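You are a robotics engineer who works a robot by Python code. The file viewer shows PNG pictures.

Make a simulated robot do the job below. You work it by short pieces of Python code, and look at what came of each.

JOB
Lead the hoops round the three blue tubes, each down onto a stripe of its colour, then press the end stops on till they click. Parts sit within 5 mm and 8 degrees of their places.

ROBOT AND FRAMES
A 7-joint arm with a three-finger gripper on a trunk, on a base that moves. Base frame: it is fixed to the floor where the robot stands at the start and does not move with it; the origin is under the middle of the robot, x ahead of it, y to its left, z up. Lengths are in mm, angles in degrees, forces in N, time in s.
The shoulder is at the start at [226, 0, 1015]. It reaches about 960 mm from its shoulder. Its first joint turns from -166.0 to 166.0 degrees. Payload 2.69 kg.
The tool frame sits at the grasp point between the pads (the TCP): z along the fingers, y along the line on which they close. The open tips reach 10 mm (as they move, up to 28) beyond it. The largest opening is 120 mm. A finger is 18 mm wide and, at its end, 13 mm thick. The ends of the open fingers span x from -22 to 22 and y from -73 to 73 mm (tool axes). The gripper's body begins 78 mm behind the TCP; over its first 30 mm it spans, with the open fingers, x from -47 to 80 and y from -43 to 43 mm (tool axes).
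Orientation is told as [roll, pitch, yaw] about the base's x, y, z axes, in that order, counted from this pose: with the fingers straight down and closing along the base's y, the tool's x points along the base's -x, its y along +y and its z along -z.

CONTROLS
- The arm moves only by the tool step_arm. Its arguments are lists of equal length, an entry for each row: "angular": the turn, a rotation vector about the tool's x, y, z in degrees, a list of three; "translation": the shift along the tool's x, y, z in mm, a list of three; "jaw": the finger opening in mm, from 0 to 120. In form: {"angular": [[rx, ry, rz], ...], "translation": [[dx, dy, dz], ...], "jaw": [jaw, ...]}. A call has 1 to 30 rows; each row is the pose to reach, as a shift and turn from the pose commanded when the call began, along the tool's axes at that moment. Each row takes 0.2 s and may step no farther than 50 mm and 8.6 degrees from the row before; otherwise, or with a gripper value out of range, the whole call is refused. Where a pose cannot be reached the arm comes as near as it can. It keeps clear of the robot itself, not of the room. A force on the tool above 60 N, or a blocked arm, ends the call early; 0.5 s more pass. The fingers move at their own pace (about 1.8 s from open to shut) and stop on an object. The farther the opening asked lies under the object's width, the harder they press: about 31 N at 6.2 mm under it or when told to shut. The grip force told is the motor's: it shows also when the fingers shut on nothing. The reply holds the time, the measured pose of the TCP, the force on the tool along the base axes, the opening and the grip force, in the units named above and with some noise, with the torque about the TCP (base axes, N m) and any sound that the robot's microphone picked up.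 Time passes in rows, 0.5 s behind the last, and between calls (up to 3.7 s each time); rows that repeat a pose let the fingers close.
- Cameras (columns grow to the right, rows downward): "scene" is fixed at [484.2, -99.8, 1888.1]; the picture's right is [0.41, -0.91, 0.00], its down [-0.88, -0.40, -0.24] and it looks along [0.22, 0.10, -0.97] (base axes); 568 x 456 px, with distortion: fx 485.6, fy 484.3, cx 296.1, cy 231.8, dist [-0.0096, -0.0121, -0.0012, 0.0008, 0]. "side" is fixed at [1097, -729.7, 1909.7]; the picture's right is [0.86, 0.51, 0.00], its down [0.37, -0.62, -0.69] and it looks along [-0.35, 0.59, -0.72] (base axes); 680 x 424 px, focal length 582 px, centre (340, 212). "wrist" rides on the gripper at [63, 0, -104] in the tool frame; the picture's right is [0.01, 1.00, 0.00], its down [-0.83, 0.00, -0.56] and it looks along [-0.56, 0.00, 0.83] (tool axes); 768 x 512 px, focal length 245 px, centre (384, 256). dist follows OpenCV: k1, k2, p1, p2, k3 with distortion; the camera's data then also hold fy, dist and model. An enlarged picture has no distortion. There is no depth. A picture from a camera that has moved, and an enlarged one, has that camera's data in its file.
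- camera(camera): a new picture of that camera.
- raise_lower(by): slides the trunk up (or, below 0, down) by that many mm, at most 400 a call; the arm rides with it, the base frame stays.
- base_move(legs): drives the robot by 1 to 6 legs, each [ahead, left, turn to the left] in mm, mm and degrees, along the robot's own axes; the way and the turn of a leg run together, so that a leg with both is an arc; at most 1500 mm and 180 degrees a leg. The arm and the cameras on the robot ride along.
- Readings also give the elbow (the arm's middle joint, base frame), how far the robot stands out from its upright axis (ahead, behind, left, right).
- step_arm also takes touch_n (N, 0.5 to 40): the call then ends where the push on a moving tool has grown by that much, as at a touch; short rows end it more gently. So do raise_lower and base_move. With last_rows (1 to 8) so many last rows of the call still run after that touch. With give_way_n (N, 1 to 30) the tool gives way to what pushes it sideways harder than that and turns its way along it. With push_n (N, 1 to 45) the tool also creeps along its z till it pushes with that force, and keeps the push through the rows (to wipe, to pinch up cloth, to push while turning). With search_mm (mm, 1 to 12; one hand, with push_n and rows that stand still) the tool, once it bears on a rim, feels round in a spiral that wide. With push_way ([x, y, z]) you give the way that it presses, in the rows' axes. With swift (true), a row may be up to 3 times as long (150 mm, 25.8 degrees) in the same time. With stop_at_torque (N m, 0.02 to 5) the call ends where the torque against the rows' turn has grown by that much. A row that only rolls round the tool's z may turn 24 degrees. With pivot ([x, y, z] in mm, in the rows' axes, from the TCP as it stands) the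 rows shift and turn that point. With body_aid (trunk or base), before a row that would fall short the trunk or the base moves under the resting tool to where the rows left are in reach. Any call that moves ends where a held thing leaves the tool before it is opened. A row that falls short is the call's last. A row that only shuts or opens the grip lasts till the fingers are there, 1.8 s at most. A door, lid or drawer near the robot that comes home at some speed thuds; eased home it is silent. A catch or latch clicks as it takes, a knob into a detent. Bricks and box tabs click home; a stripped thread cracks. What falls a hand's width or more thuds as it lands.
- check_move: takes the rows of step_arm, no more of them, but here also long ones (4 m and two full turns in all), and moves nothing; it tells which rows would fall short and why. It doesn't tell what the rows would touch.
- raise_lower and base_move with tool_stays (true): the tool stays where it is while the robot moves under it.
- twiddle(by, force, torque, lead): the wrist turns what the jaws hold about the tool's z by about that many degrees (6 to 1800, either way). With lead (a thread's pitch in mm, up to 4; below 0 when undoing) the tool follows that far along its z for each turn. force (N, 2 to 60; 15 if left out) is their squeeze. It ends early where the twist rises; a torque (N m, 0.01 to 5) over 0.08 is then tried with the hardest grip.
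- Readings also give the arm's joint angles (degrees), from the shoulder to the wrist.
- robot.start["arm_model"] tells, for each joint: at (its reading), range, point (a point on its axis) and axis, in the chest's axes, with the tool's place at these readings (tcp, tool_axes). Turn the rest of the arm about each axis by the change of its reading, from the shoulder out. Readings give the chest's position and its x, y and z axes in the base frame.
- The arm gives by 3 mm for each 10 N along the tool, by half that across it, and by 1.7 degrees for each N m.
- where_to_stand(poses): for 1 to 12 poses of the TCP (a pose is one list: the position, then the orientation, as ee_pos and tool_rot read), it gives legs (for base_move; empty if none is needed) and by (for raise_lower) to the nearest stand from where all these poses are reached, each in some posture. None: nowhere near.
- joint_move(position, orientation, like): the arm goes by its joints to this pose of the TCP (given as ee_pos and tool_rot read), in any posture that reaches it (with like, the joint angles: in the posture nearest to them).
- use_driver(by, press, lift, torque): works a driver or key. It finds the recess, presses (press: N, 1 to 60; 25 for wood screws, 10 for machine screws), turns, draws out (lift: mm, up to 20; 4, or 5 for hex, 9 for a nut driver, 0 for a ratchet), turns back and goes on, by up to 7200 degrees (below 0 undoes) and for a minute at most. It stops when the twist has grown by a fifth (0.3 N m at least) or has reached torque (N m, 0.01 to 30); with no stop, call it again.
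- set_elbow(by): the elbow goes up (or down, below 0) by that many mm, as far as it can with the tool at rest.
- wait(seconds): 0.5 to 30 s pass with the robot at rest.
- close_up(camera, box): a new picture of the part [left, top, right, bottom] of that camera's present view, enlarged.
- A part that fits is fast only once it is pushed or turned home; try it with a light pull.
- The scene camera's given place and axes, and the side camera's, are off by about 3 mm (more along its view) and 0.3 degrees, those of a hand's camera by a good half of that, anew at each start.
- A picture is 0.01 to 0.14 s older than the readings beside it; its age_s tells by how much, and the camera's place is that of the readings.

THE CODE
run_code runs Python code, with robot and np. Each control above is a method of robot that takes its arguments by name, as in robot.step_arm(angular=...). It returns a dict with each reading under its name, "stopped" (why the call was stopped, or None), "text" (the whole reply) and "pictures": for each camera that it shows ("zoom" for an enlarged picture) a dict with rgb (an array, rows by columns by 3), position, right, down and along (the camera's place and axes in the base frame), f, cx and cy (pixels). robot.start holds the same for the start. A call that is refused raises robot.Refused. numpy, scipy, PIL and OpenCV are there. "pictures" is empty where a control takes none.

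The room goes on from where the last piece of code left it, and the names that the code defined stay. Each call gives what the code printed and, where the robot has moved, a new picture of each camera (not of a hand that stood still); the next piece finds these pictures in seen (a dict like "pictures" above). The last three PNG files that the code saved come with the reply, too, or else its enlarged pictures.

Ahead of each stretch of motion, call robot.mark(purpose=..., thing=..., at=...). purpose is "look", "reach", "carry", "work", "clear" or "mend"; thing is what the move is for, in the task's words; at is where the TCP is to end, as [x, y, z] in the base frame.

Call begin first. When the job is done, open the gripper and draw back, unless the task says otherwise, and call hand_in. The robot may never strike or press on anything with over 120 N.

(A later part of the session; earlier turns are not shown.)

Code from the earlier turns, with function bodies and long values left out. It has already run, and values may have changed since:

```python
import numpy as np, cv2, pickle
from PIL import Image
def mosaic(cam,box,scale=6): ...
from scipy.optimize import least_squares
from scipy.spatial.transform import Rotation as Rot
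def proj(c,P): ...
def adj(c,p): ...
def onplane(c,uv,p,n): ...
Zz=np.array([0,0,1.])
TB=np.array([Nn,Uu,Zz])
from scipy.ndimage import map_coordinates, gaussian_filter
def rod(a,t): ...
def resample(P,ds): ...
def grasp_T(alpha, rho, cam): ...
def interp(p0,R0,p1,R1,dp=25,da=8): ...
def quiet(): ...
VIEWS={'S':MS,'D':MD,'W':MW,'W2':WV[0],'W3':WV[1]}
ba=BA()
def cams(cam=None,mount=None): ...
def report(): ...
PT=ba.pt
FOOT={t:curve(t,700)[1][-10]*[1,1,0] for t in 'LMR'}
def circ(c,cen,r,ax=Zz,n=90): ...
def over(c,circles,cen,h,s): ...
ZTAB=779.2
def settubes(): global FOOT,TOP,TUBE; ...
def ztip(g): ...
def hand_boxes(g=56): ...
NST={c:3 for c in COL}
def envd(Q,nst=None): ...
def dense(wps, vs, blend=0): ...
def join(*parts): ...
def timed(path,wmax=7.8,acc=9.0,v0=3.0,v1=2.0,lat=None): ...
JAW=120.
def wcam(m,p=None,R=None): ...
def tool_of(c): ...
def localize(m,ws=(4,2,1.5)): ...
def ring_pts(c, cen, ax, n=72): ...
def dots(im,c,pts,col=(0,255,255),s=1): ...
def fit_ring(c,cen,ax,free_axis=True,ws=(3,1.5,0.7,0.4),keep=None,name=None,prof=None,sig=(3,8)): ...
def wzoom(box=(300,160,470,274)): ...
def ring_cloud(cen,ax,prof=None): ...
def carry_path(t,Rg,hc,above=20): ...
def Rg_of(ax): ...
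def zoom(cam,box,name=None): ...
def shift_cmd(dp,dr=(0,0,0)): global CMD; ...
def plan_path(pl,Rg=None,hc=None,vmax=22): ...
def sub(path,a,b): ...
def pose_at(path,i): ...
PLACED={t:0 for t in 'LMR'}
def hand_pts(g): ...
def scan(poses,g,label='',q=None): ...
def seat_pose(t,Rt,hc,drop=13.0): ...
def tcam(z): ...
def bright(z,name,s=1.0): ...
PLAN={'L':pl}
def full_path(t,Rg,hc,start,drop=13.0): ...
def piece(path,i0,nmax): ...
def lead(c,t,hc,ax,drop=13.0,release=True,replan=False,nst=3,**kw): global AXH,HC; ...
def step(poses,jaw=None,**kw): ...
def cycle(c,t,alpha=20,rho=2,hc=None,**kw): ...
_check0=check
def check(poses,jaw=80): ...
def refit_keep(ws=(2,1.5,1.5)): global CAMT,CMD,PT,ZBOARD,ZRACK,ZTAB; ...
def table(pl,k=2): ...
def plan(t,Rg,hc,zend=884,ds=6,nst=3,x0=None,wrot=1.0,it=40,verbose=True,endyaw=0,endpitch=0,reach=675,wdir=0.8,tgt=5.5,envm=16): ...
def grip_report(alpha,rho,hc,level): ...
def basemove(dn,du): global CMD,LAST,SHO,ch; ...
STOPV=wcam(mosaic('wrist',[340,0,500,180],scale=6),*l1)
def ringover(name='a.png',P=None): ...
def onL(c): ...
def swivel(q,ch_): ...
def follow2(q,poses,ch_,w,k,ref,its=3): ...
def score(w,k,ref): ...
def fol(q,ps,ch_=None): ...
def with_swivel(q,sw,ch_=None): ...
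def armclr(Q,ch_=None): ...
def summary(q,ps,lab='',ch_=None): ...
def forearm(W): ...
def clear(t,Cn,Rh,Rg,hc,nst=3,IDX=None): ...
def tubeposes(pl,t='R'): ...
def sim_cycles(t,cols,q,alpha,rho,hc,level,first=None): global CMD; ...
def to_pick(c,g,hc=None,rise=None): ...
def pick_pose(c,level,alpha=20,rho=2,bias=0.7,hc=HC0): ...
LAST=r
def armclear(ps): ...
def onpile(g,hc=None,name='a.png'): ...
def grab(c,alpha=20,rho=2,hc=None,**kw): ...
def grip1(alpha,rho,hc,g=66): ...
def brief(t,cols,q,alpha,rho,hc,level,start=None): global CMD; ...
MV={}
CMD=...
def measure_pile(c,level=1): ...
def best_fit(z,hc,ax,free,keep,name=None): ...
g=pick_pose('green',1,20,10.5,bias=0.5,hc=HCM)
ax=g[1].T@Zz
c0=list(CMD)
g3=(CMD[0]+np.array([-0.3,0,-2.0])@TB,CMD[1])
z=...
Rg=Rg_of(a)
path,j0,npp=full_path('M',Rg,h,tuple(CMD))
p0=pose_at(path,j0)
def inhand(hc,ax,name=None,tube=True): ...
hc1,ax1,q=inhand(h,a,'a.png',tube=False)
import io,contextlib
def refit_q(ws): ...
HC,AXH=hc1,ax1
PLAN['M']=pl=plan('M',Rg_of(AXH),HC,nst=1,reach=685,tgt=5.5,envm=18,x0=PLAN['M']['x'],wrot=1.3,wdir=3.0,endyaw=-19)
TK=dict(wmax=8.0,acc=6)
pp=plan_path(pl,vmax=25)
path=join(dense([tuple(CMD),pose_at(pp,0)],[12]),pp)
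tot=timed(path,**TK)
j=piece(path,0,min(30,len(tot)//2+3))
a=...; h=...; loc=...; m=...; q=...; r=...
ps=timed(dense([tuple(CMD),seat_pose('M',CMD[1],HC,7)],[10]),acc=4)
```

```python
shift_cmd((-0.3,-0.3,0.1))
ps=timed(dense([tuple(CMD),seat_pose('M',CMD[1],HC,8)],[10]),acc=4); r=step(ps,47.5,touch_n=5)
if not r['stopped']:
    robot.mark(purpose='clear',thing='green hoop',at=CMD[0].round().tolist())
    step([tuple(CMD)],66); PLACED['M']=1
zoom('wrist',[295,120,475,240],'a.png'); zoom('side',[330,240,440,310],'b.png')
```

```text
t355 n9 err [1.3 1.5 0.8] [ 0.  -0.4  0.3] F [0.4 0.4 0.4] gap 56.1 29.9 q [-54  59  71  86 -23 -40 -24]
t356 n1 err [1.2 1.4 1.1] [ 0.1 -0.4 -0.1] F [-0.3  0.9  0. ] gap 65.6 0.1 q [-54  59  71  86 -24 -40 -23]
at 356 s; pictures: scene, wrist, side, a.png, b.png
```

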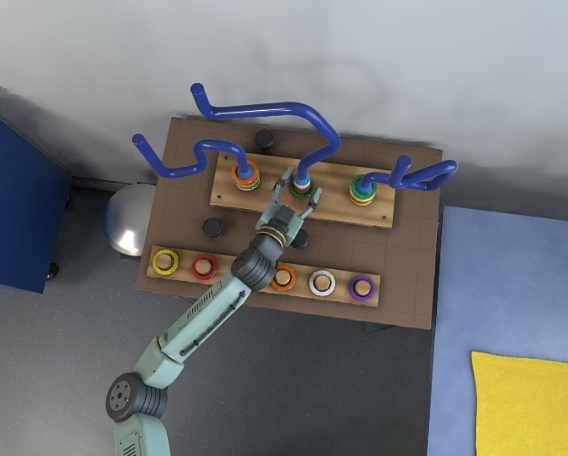

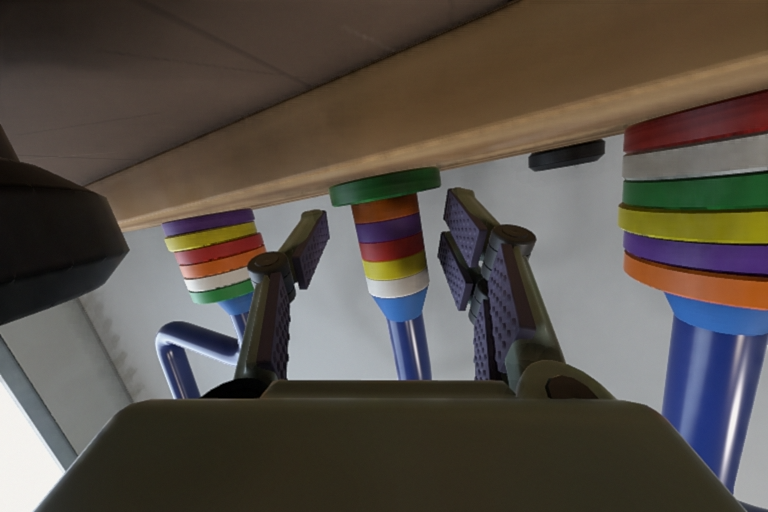

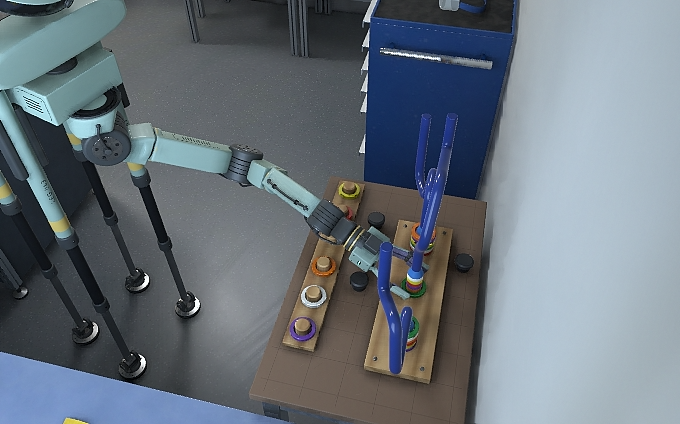

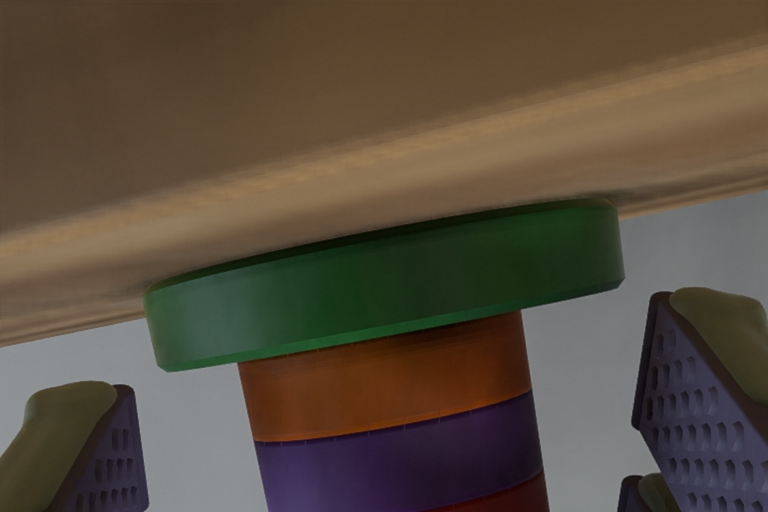

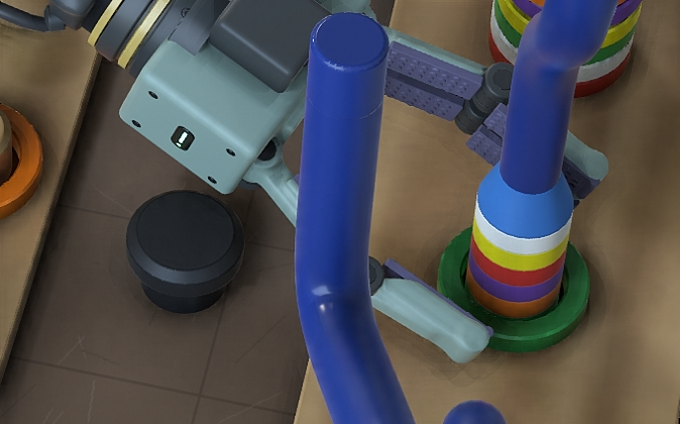

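```python
PFF=np.array([0.3,0,0.55])@TB; HCM=np.array([14.9,-0.5,22.0])
def grab1(c):
    g=pick_pose(c,1,20,10.5,bias=0.6,hc=HCM); ps=timed(to_pick(c,g),acc=8,v1=1.5); cl_=scan(ps,66,c); ck=check(ps,66); assert ck.startswith('every'),ck
    assert cl_[1]>4 and cl_[2]>8 and cl_[0]>0.3
    robot.mark(purpose='reach',thing=c+' hoop',at=g[0].round().tolist())
    r=step(ps+[g,g],[66]*(len(ps)+1)+[51]); assert not r['stopped']
    z=tcam(zoom('wrist',(298,140,472,256))); h,a,q=best_fit(z,HCM,g[1].T@Zz,False,lambda h,n:n[:,1]>-0.3); print('on rack',h.round(1),'q %.2f'%q)
    assert 55<r['finger_gap']<58 and r['gripper_force']>10 and abs(r['contact_force'][2])<6
    if q>0.75: assert h[0]<16.6 and np.linalg.norm(h-HCM)<2.6
    else: h=HCM
    return h,a
def lead(c,t,hc,ax,drop=13.0,J=(47.5,66)):
    global HC,AXH
    start=tuple(CMD); Rg=Rg_of(ax); NST[c]-=1
    path,j0,npp=full_path(t,Rg,hc,start,drop); i=0; first=True
    cl_=scan(timed(sub(path,0,j0),**TK)[3:],56,'carry'); assert cl_[1]>8
    robot.mark(purpose='carry',thing=c+' hoop',at=path[0][-1].round().tolist())
    while i<len(path[0])-1:
        tot=len(timed(sub(path,i,None),**TK)); ncall=1 if tot<=30 else max(2,int(np.ceil((tot-2)/28.0)))
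        j=piece(path,i,30 if ncall==1 else min(30,int(np.ceil(tot/ncall))+2)); ps=timed(sub(path,i,j+1),**TK)
        ck=check(ps,J[0]); assert ck.startswith('every'),ck
        r=step(ps,[JAW]*2+[J[0]]*(len(ps)-2) if first else J[0]); first=False
        assert not r['stopped'] and 54.5<r['finger_gap']<61 and np.linalg.norm(r['contact_force'])<8
        i=j
        if i<len(path[0])-1:
            h,a,q=inhand(hc,ax); dv=np.degrees(np.arccos(min(1,a@ax)))
            if q>0.75:
                assert np.linalg.norm(h-hc)<3 and dv<7,'hoop moved'
                hc,ax=h,a; Rg=Rg_of(ax); jo=j0; path,j0,npp=full_path(t,Rg,hc,start,drop); i+=j0-jo
            HC,AXH=hc,ax
    robot.mark(purpose='clear',thing=c+' hoop',at=CMD[0].round().tolist())
    step([tuple(CMD)],J[1]); PLACED[t]+=1; quiet()
h,a=grab1('orange'); lead('orange','M',h,a,5)
```

```text
scan orange finger/body/wrist [ 1.4 12.5 41.8] at [0.98 0.   0.  ]
t361 n18 err [ 1.  -0.2 -0.1] [ 0.2  0.  -0.1] F [-0.1  1.  -0.3] gap 56.0 17.9 q [-70  41  89 129  14 -82 -43]
on rack [15.2 -0.5 21.4] q 0.82
scan carry finger/body/wrist [ 7.5 18.8 93.3] at [0. 0. 0.]
t367 n28 err [-0.  -0.9  0.7] [ 0.  -0.3  0.1] F [-1.  -0.4  0.3] gap 56.0 30.0 q [-53  68  34  79 -56 -45  -3]
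in hand [15.2 -0.5 21.6] alpha 19.9 roll 10.9 q 0.98
t373 n27 err [-0.   0.2  0.9] [0.1 0.1 0.1] F [-0.3 -0.1  0.5] gap 56.0 30.0 q [-18  80  29  67  -3 -84 -60]
in hand [15.3 -0.5 21.7] alpha 19.9 roll 10.9 q 0.98
t378 n26 err [0.9 0.9 0.4] [ 0.1 -0.2  0.2] F [0.2 0.1 0.9] gap 55.9 29.5 q [-49  52  58  86 -23 -44 -11]
t379 n1 err [0.7 0.8 0.8] [ 0.1 -0.2  0.2] F [-0.2  0.3  0.1] gap 65.6 0.1 q [-49  52  58  87 -23 -44 -11]
at 379 s; pictures: scene, wrist, side, q.png
```

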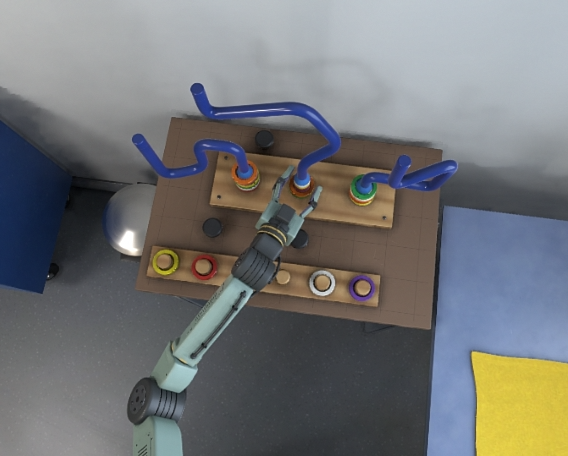

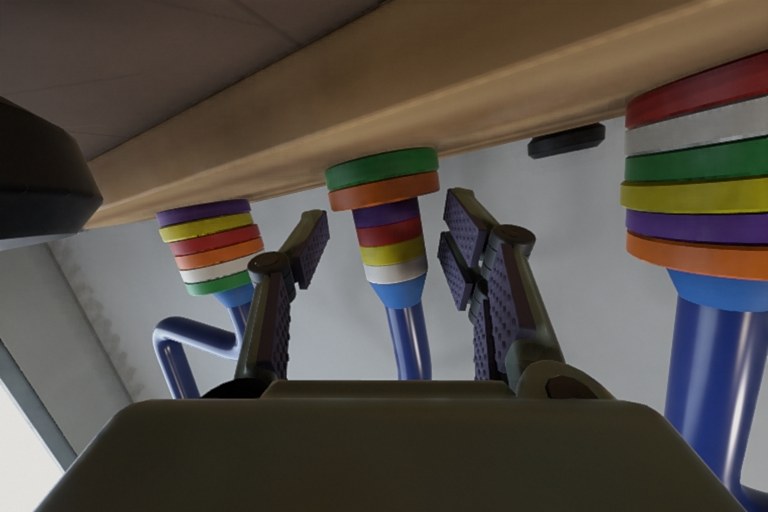

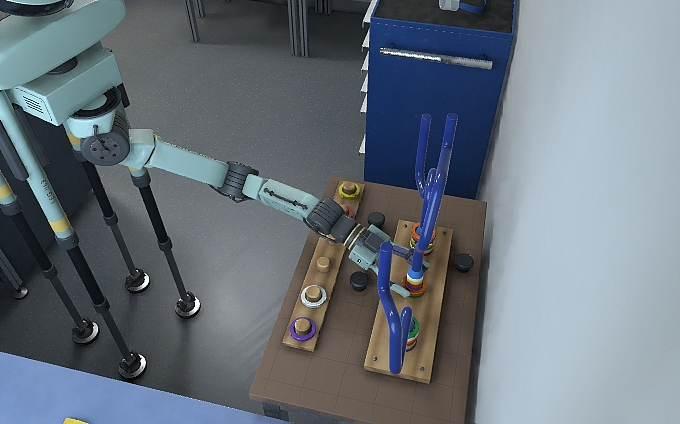

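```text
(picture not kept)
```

```python
h,a=grab1('purple'); lead('purple','M',h,a,5)
```

```text
scan purple finger/body/wrist [ 2.6 15.8 49.3] at [0.99 0.99 0.  ]
t384 n19 err [1.  0.4 0.9] [ 0.2 -0.4  0.2] F [-0.   0.2  1. ] gap 56.2 18.5 q [-29  39  70 112  26 -92 -48]
on rack [15.4 -0.5 21.1] q 0.99
scan carry finger/body/wrist [ 7.7 20.3 93.3] at [0. 0. 0.]
t389 n28 err [0.1 0.5 1.1] [-0.2 -0.1  0.2] F [-0.1  0.4 -0.8] gap 56.2 30.6 q [-45  72  24  77 -43 -60  12]
in hand [15.3 -0.5 21.3] alpha 20.1 roll 10.8 q 0.99
t396 n29 err [1.1 0.4 0.5] [-0.2 -0.1  0.3] F [0.2 0.5 0.1] gap 56.2 30.1 q [-12  80  18  64   5 -86 -60]
in hand [15.4 -0.5 21.4] alpha 20.0 roll 10.8 q 0.97
t401 n26 err [0.3 0.2 0.9] [-0.  -0.2  0.2] F [-0.6 -0.1  0.3] gap 56.2 29.8 q [-42  46  44  87 -22 -49   0]
t402 n1 err [0.3 0.2 1.2] [-0.  -0.2  0.2] F [-0.9  0.2 -0.3] gap 65.7 0.0 q [-42  46  44  87 -22 -49   0]
at 402 s; pictures: scene, wrist, side, q.png
```

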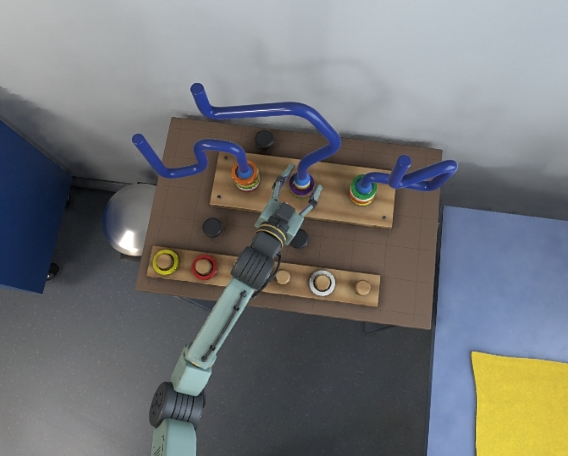

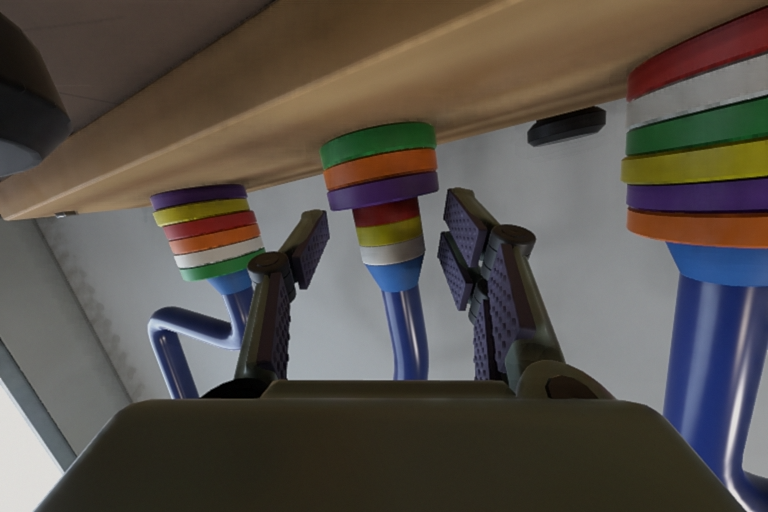

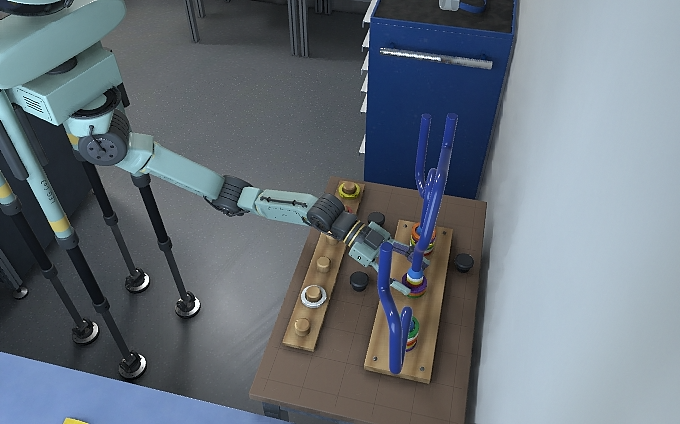

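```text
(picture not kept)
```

```python
PFF=np.array([0.0,0,0.3])@TB
h,a=grab1('red'); lead('red','M',h,a,5)
```

```text
scan red finger/body/wrist [ 1.1 12.6 59.5] at [0.99 0.99 0.  ]
t406 n18 err [1.  0.1 0.3] [ 0.1 -0.   0.2] F [-0.2  0.1 -0.7] gap 55.8 18.2 q [-69   7  43 132  -7 -66  11]
on rack [14.6 -0.4 21.6] q 0.80
scan carry finger/body/wrist [ 7.3 18.6 93.6] at [0. 0. 0.]
t412 n27 err [0.3 1.  0.6] [-0.1 -0.1  0.1] F [-0.2 -0.2 -0.4] gap 55.8 29.9 q [-44  63  19  79 -49 -52   5]
in hand [14.6 -0.5 21.8] alpha 20.0 roll 10.9 q 0.98
t418 n27 err [1. 1. 1.] [-0.3 -0.2 -0. ] F [ 0.2  0.9 -0.3] gap 55.8 30.4 q [-13  77  20  67   5 -84 -56]
in hand [14.6 -0.5 21.9] alpha 20.0 roll 10.8 q 0.97
t423 n25 err [1.3 0.3 1.3] [ 0.3 -0.2  0.3] F [-0.1  0.7 -0.4] gap 55.8 29.8 q [-41  47  44  88 -22 -50   0]
t424 n1 err [1.2 0.4 1.3] [ 0.1 -0.2  0.2] F [-0.9 -0.1 -0.9] gap 65.8 0.2 q [-41  47  44  88 -22 -50   0]
at 424 s; pictures: scene, wrist, side, q.png
```

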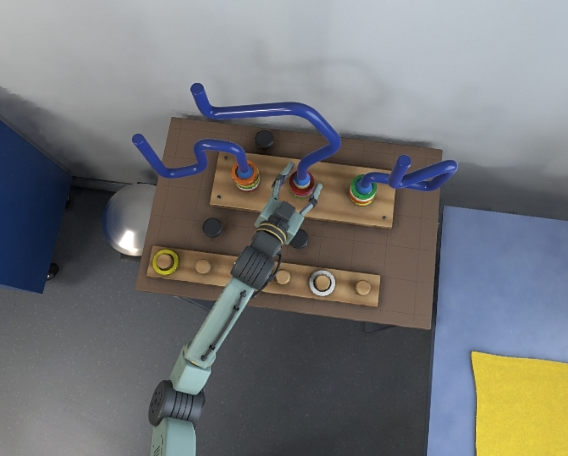

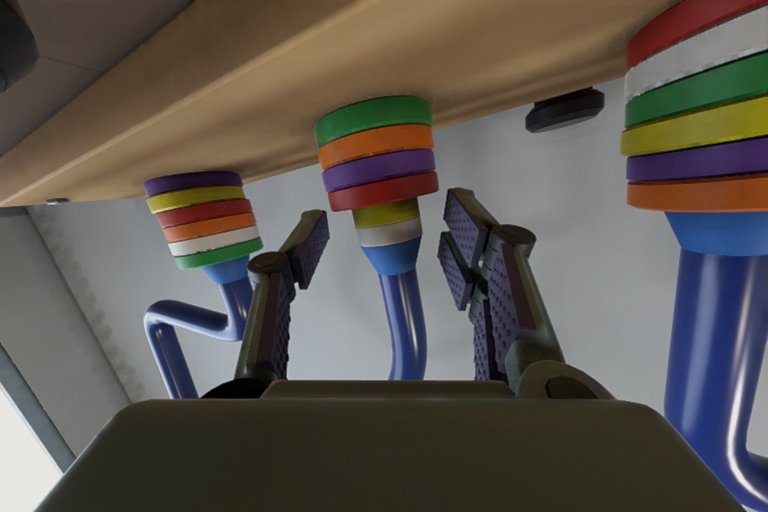

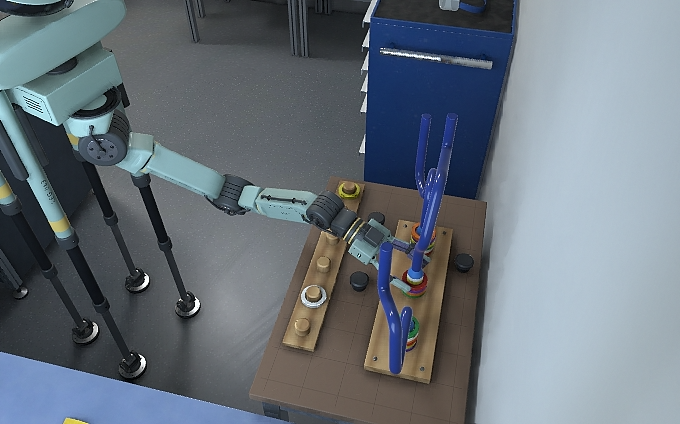

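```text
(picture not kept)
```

```python
PFF=np.array([0.0,0,0.5])@TB
h,a=grab1('yellow'); lead('yellow','M',h,a,5)
```

```text
scan yellow finger/body/wrist [ 1.3 12.7 66. ] at [0.99 0.99 0.  ]
t429 n20 err [1.  0.6 1.4] [-0.   0.1 -0. ] F [ 0.4  0.8 -0.5] gap 55.5 18.4 q [-79  12  40 127 -22 -66  19]
on rack [15.6 -0.5 21.7] q 0.98
scan carry finger/body/wrist [ 7.6 18.9 93.4] at [0. 0. 0.]
t435 n27 err [-0.1  0.7  0.8] [0.1 0.  0.3] F [ 0.6  0.6 -0.2] gap 55.5 30.0 q [-46  65  21  79 -49 -53   5]
in hand [15.6 -0.5 21.8] alpha 20.1 roll 10.7 q 0.99
t440 n26 err [-0.   1.5  0.3] [-0.3 -0.3  0. ] F [ 0.2  0.4 -0.3] gap 55.5 29.7 q [-12  82  17  62   4 -86 -63]
in hand [15.6 -0.5 22. ] alpha 19.9 roll 10.6 q 0.95
t446 n25 err [0.9 0.2 2.1] [-0.1 -0.2  0.2] F [ 0.1 -0.4  1. ] gap 55.5 30.3 q [-43  49  46  88 -24 -50  -3]
t446 n1 err [0.8 0.2 2.1] [-0.2 -0.2  0.1] F [ 0.5 -0.  -0.1] gap 65.8 0.0 q [-43  49  46  88 -24 -50  -3]
at 446 s; pictures: scene, wrist, side, q.png
```

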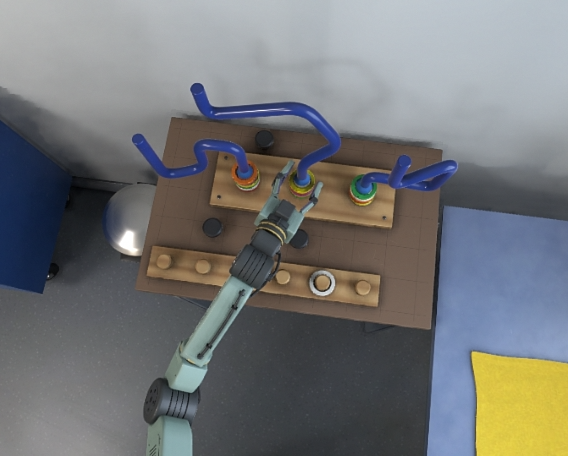

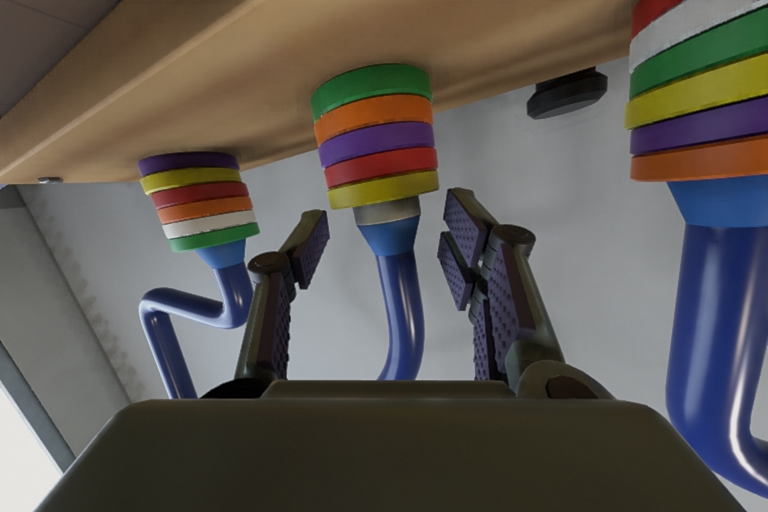

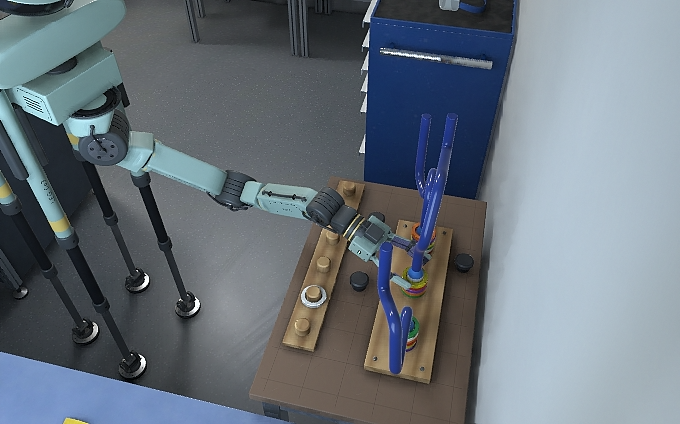

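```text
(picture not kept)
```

```python
PFF=np.array([0.0,0,0.1])@TB
h,a=grab1('white'); lead('white','M',h,a,5)
```

```text
scan white finger/body/wrist [ 0.9 12.3 76. ] at [0.98 0.98 0.  ]
t451 n17 err [0.2 0.9 0.1] [-0.1 -0.4 -0.1] F [-0.   0.2  0. ] gap 56.2 18.5 q [-38  22  60 122  29 -81 -30]
on rack [14.8 -0.4 21.3] q 0.93
scan carry finger/body/wrist [ 7.1 18.4 93.1] at [0. 0. 0.]
t457 n27 err [-0.5 -0.4  1.5] [ 0.  -0.4 -0.1] F [-0.6  0.4  0.3] gap 56.2 29.9 q [-42  68  18  78 -41 -61  15]
in hand [15.  -0.5 21.5] alpha 19.6 roll 10.6 q 0.96
t462 n27 err [-0.4  1.1  1.3] [ 0.1 -0.2  0. ] F [ 0.4  0.2 -0.5] gap 56.2 30.3 q [ -8  82   8  60  10 -87 -66]
in hand [15.  -0.5 21.6] alpha 19.5 roll 10.6 q 0.85
t468 n25 err [ 1.  -1.   0.1] [ 0.1 -0.2  0.2] F [ 0.4  0.8 -0.3] gap 56.2 29.5 q [-37  46  37  88 -22 -52   4]
t468 n1 err [ 1.  -0.8  0. ] [ 0.1 -0.1 -0. ] F [-0.6  0.5 -0.4] gap 65.7 0.0 q [-37  46  37  88 -22 -52   4]
at 468 s; pictures: scene, wrist, side, q.png
```

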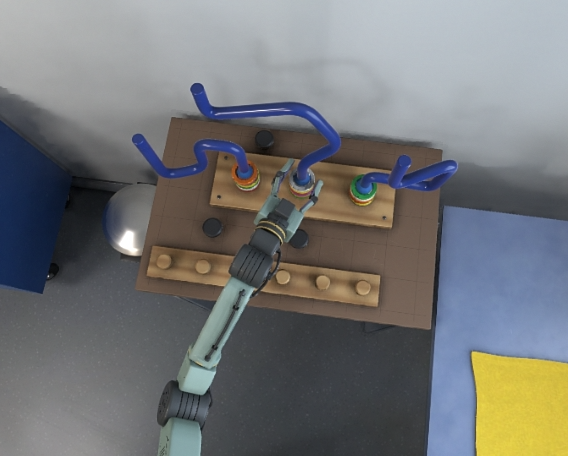

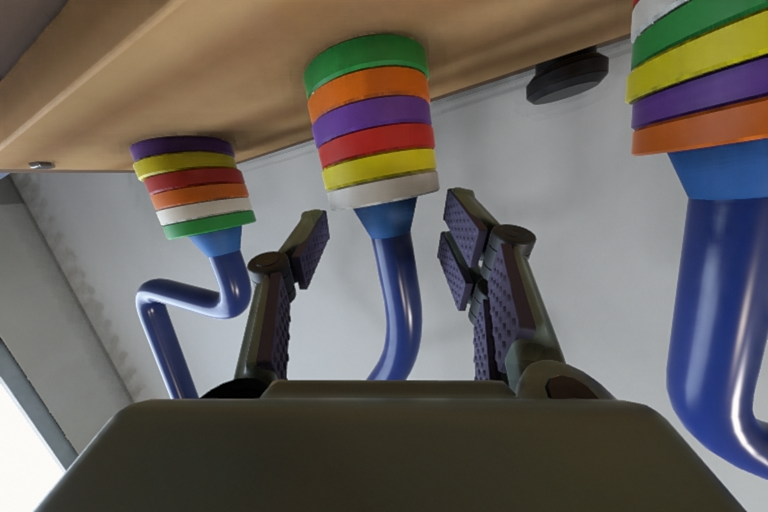

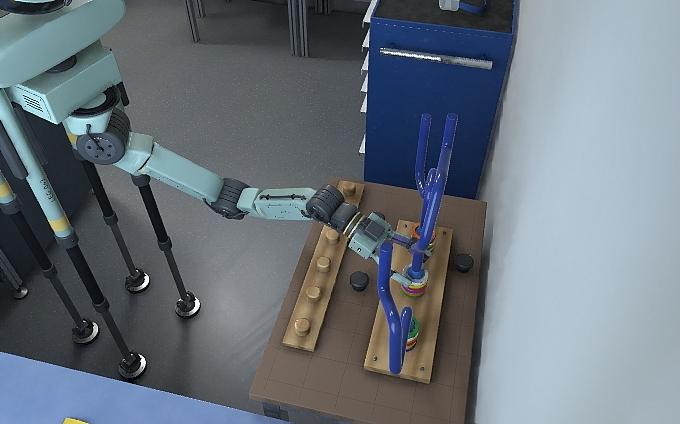

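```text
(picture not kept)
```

```python
SP=[(15,0),(15,19),(22,23),(22,30),(18,34)]
def stop_over(c,cen,prof,name,s=1.0):
    im=(np.sqrt(c['rgb'].astype(np.float32))*16).clip(0,255).astype(np.uint8).copy()
    dots(im,c,ring_cloud(cen,Zz,prof)[::5]); return cv2.resize(im,None,fx=s,fy=s,interpolation=cv2.INTER_AREA)
print(ZTAB,[(k,TB@PT[k]) for k in 'ABC'])
B0=PT['B']*[1,1,0]+Zz*ZTAB
im=stop_over(STOPV,B0,SP,None); Image.fromarray(im[:700,80:720]).save('a.png')
ims=[]
for k in 'AC':
    b=adj(robot.start['pictures']['side'],ba.cam['D']); uv=proj(b,PT[k]-Zz*12); z=adj(zoom('side',[uv[0]-22,uv[1]-22,uv[0]+22,uv[1]+22]),ba.cam['D']); ims.append(stop_over(z,PT[k]*[1,1,0]+Zz*ZTAB,[SP[0],SP[3],SP[4]],None)[:,130:550])
Image.fromarray(np.hstack(ims)).save('b.png')
```

```text
778.9511454684331 [('A', array([685.4 ,  -2.9 , 813.07])), ('B', array([ 685.39, -202.42,  813.18])), ('C', array([918.51, -87.88, 813.06]))]
at 468 s; pictures: a.png, b.png
```

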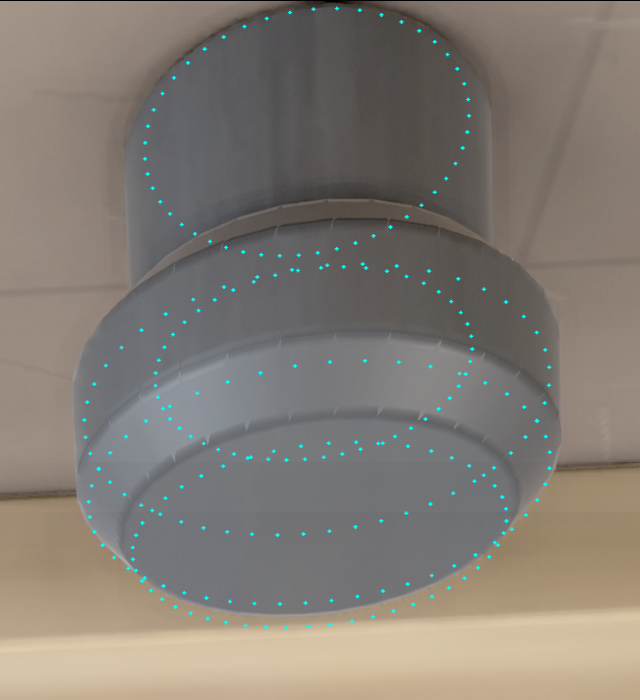

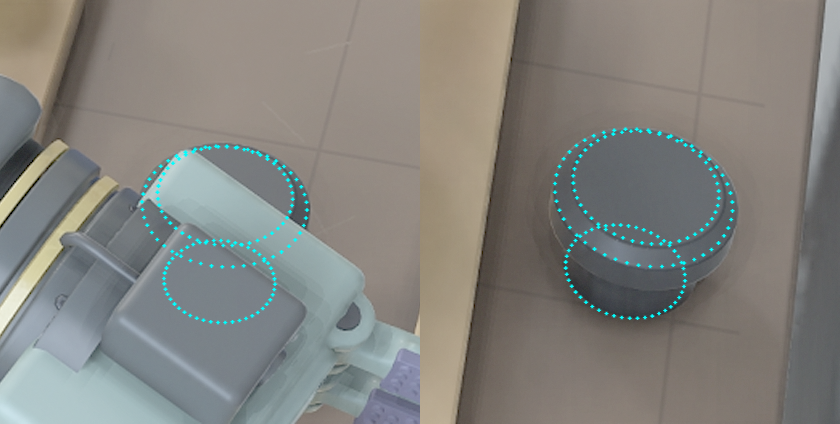

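```python
c=STOPV; d=c['position']-B0; d[2]=0; d/=np.linalg.norm(d)
def hgt(uv,r): 
    P=onplane(c,np.array([uv[0]+80,uv[1]],float),B0+d*r,d); return round(P[2]-ZTAB,1)
print('base',hgt((335,2),17),'edge0',hgt((345,199),22),hgt((345,199),23),'side bottom',hgt((348,219),23),'side top',hgt((365,333),23),'top front',hgt((365,414),19),'top back',hgt((280,614),-19))
SP=[(17,0),(23,20),(23,28),(19,33)]
im=stop_over(STOPV,B0,SP,None); Image.fromarray(im[:700,80:720]).save('a.png')
# the fine ring under each tube's end
c=cams()['W4']; dd=c['position']-TOP['L']; dd[2]=0; dd/=np.linalg.norm(dd); zs=np.arange(-40,4,0.05); uv=proj(c,TOP['L']+dd*11+zs[:,None]*Zz)
pr=cv2.remap(c['rgb'].astype(np.float32),uv[None,:,0].astype(np.float32),uv[None,:,1].astype(np.float32),cv2.INTER_LINEAR)[0].sum(1); g_=np.abs(np.gradient(gaussian_filter(pr,3))); print([(round(zs[i],1),round(g_[i],1)) for i in range(1,len(zs)-1) if g_[i]>g_[i-1] and g_[i]>=g_[i+1] and g_[i]>0.6])
```

```text
base 1.2 edge0 18.5 19.1 side bottom 20.6 side top 28.8 top front 32.7 top back 32.1
[(np.float64(-22.4), np.float32(3.7)), (np.float64(-21.8), np.float32(1.4)), (np.float64(-5.5), np.float32(1.3)), (np.float64(-1.5), np.float32(0.7)), (np.float64(-0.7), np.float32(0.9)), (np.float64(-0.3), np.float32(1.1)), (np.float64(0.6), np.float32(26.8)), (np.float64(1.9), np.float32(11.2))]
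at 468 s; pictures: a.png
```

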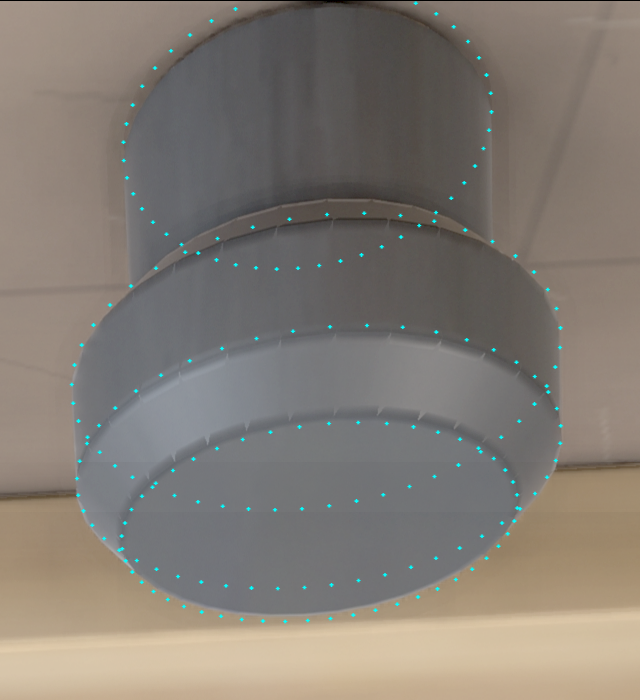

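```python
STEM=[(16.3,0),(17,0.8),(17,19)]; HEAD=[(21.5,19),(23,20.5),(23,28.6),(19,32.6)]; ZB=24.6
HS0=np.array([0,0,19.5])
def stop_pose(k,alpha,yaw=0):
    R=rod(Zz,np.radians(yaw))@TB.T@grasp_T(alpha,0,'down'); return PT[k]*[1,1,0]+Zz*(ZTAB+ZB)-R@HS0,R
def cap_pose(t,R,hc,ax,above):
    # stop upright, its mouth 'above' mm over the tube's end
    a=R@ax; v=np.cross(a,Zz); R=Rot.from_rotvec(v/max(np.linalg.norm(v),1e-9)*np.arcsin(np.linalg.norm(v))).as_matrix()@R
    return TOP[t]+Zz*(above+ZB)-R@hc,R
for al in (35,40,45):
    g=stop_pose('B',al,-15); R=g[1]; print(al,'low corner over table',(g[0]+R@[22,23,28])[2]-ZTAB)
AL=42; g=stop_pose('B',AL,-15)
p,R=CMD; back=-R[:,2]*[1,1,0]; back/=np.linalg.norm(back)
path=dense([(p,R),(p+back*45+Zz*12,R),(g[0]-g[1][:,2]*25+Zz*45,g[1]),g],[20,30,10],10); ps=timed(path,acc=7); STOPS=['A','C']; scan(ps,66); STOPS=['A','B','C']; scan(ps,66)
axg=g[1].T@Zz; Rt=rod(Zz,np.radians(-10))@g[1]; e=cap_pose('R',Rt,HS0,axg,8); bk=-Rt[:,2]*[1,1,0]; bk/=np.linalg.norm(bk)
ps2=timed(dense([g,(g[0]+Zz*50,g[1]),(e[0]+bk*70+Zz*10,e[1]),(e[0]+Zz*8,e[1]),e],[20,42,22,10],9),acc=7)
Q=summary(LAST['joint angles'],ps+ps2+interp(*e,e[0]-Zz*35,e[1],10)); print(Q[len(ps)-1].round(),Q[-1].round()); print(_check0((ps+ps2)[1::2],66))
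```

```text
35 low corner over table 1.7032553166583284
40 low corner over table 2.2833275690469463
45 low corner over table 3.0332431738103196
scan  finger/body/wrist [ 4.  24.2 63.8] at [0.98 0.98 0.98]
scan  finger/body/wrist [ 4.  23.8 63.8] at [0.98 0.98 0.98]
 err 0.000 margin [123  26 109  37 129  11 153] min|q6| 53 step 10.0 swivel [-25 -23 -23 -30 -32] -32 clr 67
[-38.  38.  38. 107. -18. -87. -13.] [-11.  92.  28.  55. -33. -91. -11.]
every row is in reach
at 468 s; pictures: scene, wrist, side
```

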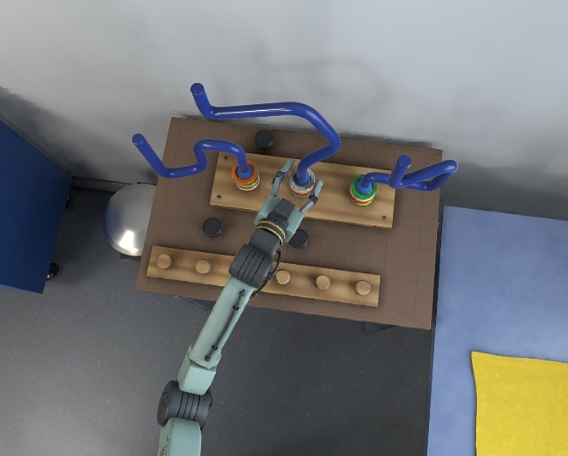

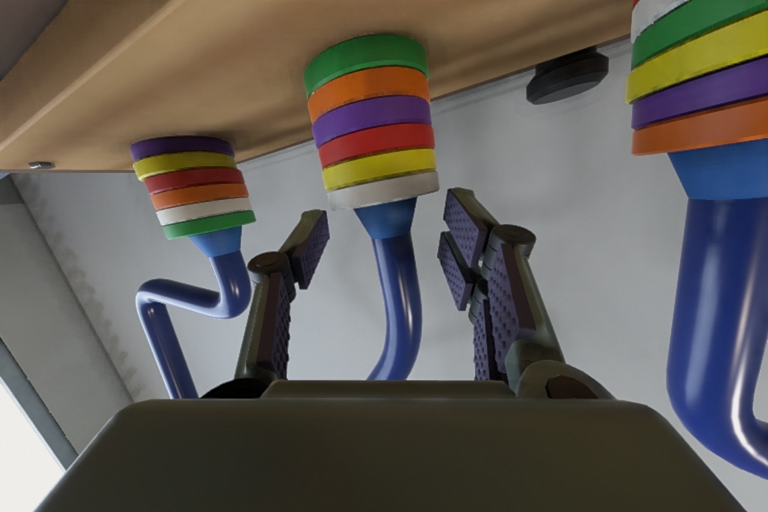

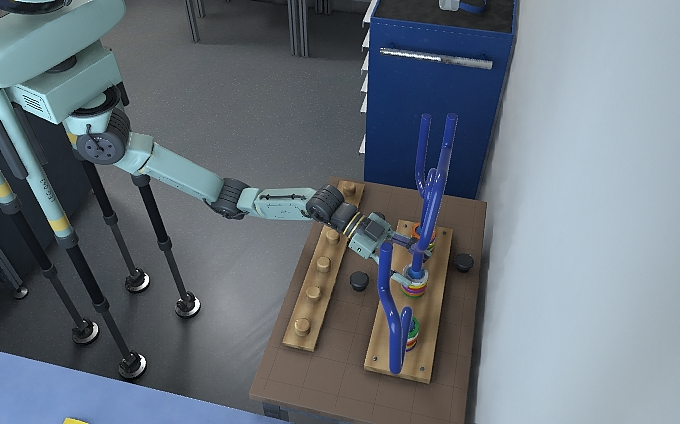

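```python
def fit_stop(c,cen,ax,free=True,ws=(2.0,1.0,0.5),name=None,sig=(2.5,3),tube=False):
    # cen: middle of the head's band
    im=cv2.GaussianBlur(np.sqrt(c['rgb'].astype(np.float32))*16,(0,0),1.0); pxmm=c['f']/((cen-c['position'])@c['along'])
    e1=np.cross(ax,[0.3,0.9,0.1]); e1/=np.linalg.norm(e1); e2=np.cross(ax,e1); x=np.zeros(5)
    def pose(x):
        a=ax+np.radians(x[3])*e1+np.radians(x[4])*e2 if free else ax; return cen+x[:3],a/np.linalg.norm(a)
    def clouds(x):
        h,a=pose(x); return [proj(c,ring_cloud(h-a*ZB,a,pr)) for pr in (STEM,HEAD)]
    def outline(x):
        hs=[cv2.convexHull(p.astype(np.float32)) for p in clouds(x)]; out=[]
        for i in (0,1):
            hull=hs[i][:,0].astype(float); hull=resample(np.c_[np.vstack([hull,hull[:1]]),np.zeros(len(hull)+1)],pxmm*0.6)[:-1,:2]
            tg=np.roll(hull,-1,0)-np.roll(hull,1,0); nr=np.c_[tg[:,1],-tg[:,0]]/np.linalg.norm(tg,axis=1,keepdims=True); nr*=np.sign(((hull-hull.mean(0))*nr).sum(1))[:,None]
            k=np.array([cv2.pointPolygonTest(hs[1-i],(float(p[0]),float(p[1])),True)<-1.0*pxmm for p in hull]); out.append((hull[k],nr[k]))
        return out
    for w in ws:
        D=[]; n=0
        for hull,nr in outline(x):
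            a=np.arange(-w*pxmm-2,w*pxmm+2.01,0.5); xy=(hull[:,None]+a[None,:,None]*nr[:,None]).astype(np.float32); n+=len(hull)
            pr=cv2.remap(im,xy[...,0],xy[...,1],cv2.INTER_LINEAR,borderMode=cv2.BORDER_REPLICATE); g_=gaussian_filter(np.linalg.norm(np.gradient(pr,axis=1),axis=2),(0.8,0.5)); j=g_.argmax(1)
            ok=(g_.max(1)>1.0)&(j>0)&(j<len(a)-1); D.append(((hull+a[j][:,None]*nr)[ok],nr[ok]))
        def rs(x): return np.concatenate([((P@n_.T).max(0)-(ed*n_).sum(1))/pxmm/0.15 for P,(ed,n_) in zip(clouds(x),D)]+[x[:3]/sig[0],x[3:]/sig[1]])
        s=least_squares(rs,x,loss='cauchy'); x=s.x
    q=(np.abs(s.fun[:-5])*0.15<0.2).sum()/n
    if name:
        o=(np.sqrt(c['rgb'].astype(np.float32))*16).clip(0,255).astype(np.uint8).copy()
        for hull,nr in outline(x):
            for p in hull[::2]: cv2.circle(o,(int(round(p[0]*4)),int(round(p[1]*4))),5,(0,255,255),-1,cv2.LINE_AA,2)
        Image.fromarray(o).save(name)
    return (*pose(x),q)
def stop_inhand(hc,ax,free=True,name='a.png'):
    z=tcam(zoom('wrist',(290,135,480,261))); h,a,q=fit_stop(z,hc,ax,free,name=name); print('stop in hand',h.round(2),'alpha %.1f roll %.1f q %.2f'%(np.degrees(np.arctan2(-a[2],-a[0])),np.degrees(np.arcsin(a[1])),q)); return h,a,q
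robot.mark(purpose='reach',thing='end stop',at=g[0].round().tolist())
r=step(ps+[g,g],[66]*(len(ps)+1)+[37])
hs,axs,q=stop_inhand(HS0,g[1].T@Zz)
```

```text
t473 n17 err [0.6 1.7 0.8] [ 0.1 -0.2  0.4] F [ 0.6 -0.3 -0.9] gap 45.7 30.6 q [-37  38  38 106 -17 -87 -13]
stop in hand [ 0.17 -0.16 19.41] alpha 41.8 roll 0.1 q 0.58
at 473 s; pictures: scene, wrist, side, a.png
```

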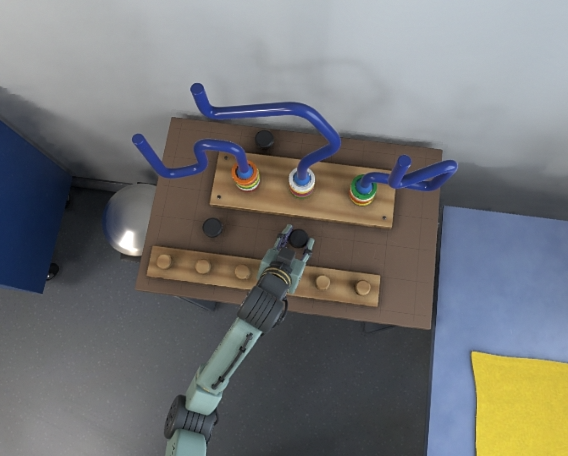

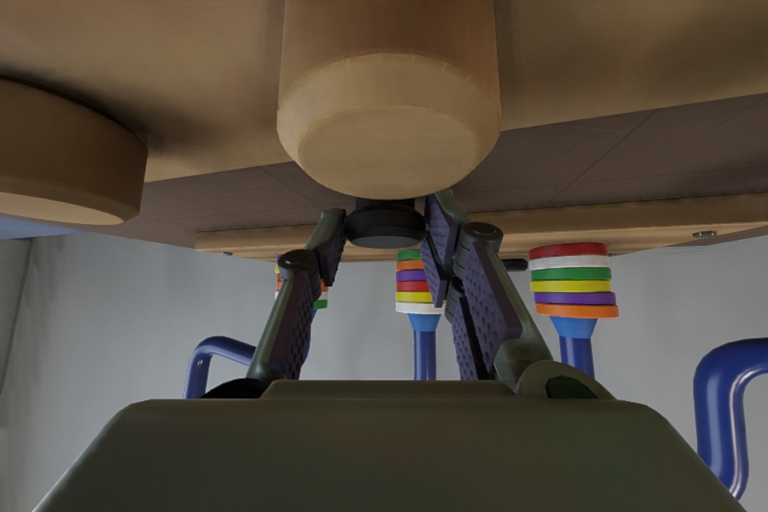

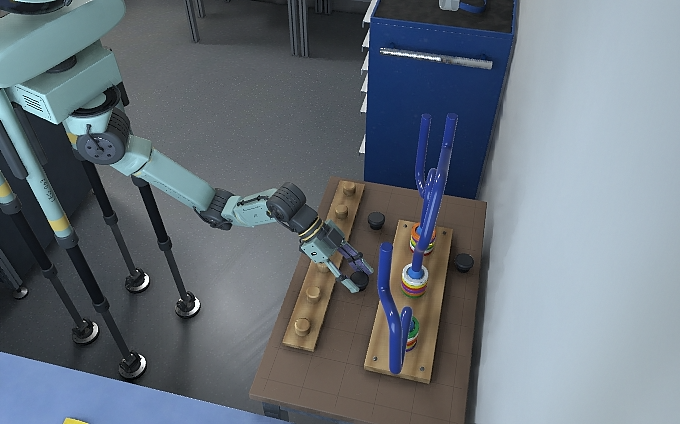

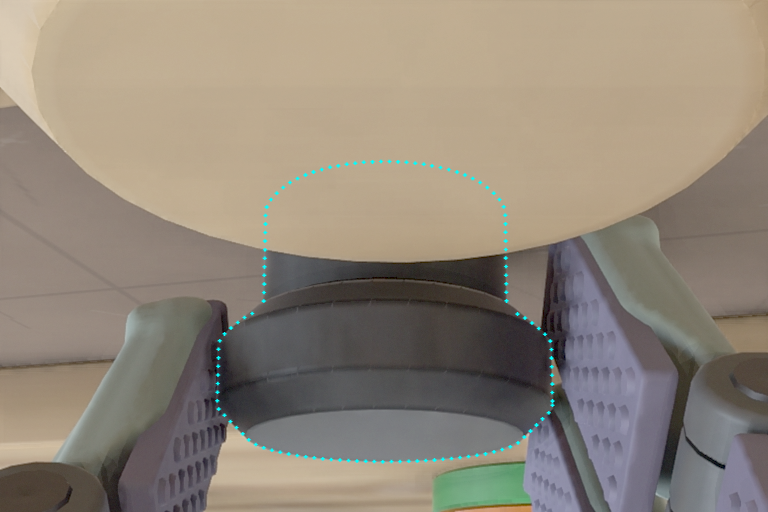

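```python
STOPS=['A','C']; hs,axs=HS0+[0.1,-0.15,0],g[1].T@Zz
def to_cap(t,Rt,hs,axs,above=6):
    e=cap_pose(t,Rt,hs,axs,above); bk=-Rt[:,2]*[1,1,0]; bk/=np.linalg.norm(bk); p,R=CMD
    return timed(dense([(p,R),(p+Zz*55,R),(e[0]+bk*70+Zz*14,e[1]),(e[0]+Zz*12,e[1]),e],[20,42,22,7],8),acc=7,v1=1.5)
ps=to_cap('R',Rt,hs,axs); scan(ps,46); print(check(ps,37))
robot.mark(purpose='carry',thing='end stop',at=ps[-1][0].round().tolist())
r=step(ps,37)
hs,axs,q=stop_inhand(hs,axs)
def tip_offset(t,hs,axs,name='b.png'):
    m=mosaic('wrist',[0,0,768,300],scale=3); loc=localize(m,(3,1.5,1.0)); p,R=loc; mouth=p+R@(hs-axs*ZB); a=R@axs
    print('mouth - end',(TB@(mouth-TOP[t])).round(2),'lean',np.degrees(TB@a)[:2].round(1))
    ims=[]; off=[]
    for cam,k in (('side','D'),('scene','S')):
        b=adj(robot.start['pictures'][cam],ba.cam[k]); uv=proj(b,mouth); z=adj(zoom(cam,[uv[0]-25,uv[1]-25,uv[0]+25,uv[1]+25]),ba.cam[k]); im=(np.sqrt(z['rgb'].astype(np.float32))*16).clip(0,255).astype(np.uint8).copy()
        dots(im,z,ring_cloud(mouth,a,[(17,0.8),(23,28.6),(19,32.6)])[::5]); dots(im,z,ring_cloud(TOP[t],Zz,[(11,-22)])[::8],(255,255,0)); ims.append(im[:424,(im.shape[1]-440)//2:][:,:440])
    Image.fromarray(np.hstack(ims)).save(name); return loc,mouth-TOP[t],a
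loc,off,a=tip_offset('R',hs,axs)
```

```text
scan  finger/body/wrist [ 7.7 25.8 68.8] at [0. 0. 0.]
every row is in reach
t477 n20 err [ 0.2 -0.3  0.7] [ 0.1 -0.5  0.3] F [ 0.4  0.2 -1.1] gap 45.7 30.5 q [ -9  96  27  49 -32 -91  -9]
stop in hand [-0.73 -0.14 20.46] alpha 41.0 roll 0.4 q 0.74
loc 470 res 0.15 tool-cmd [-1.4 -0.1 -0.2] [ 0.05 -0.61  0.28]
mouth - end [-0.24 -0.5   5.91] lean [ 0.4 -0.1]
at 477 s; pictures: scene, wrist, side, a.png, b.png
```

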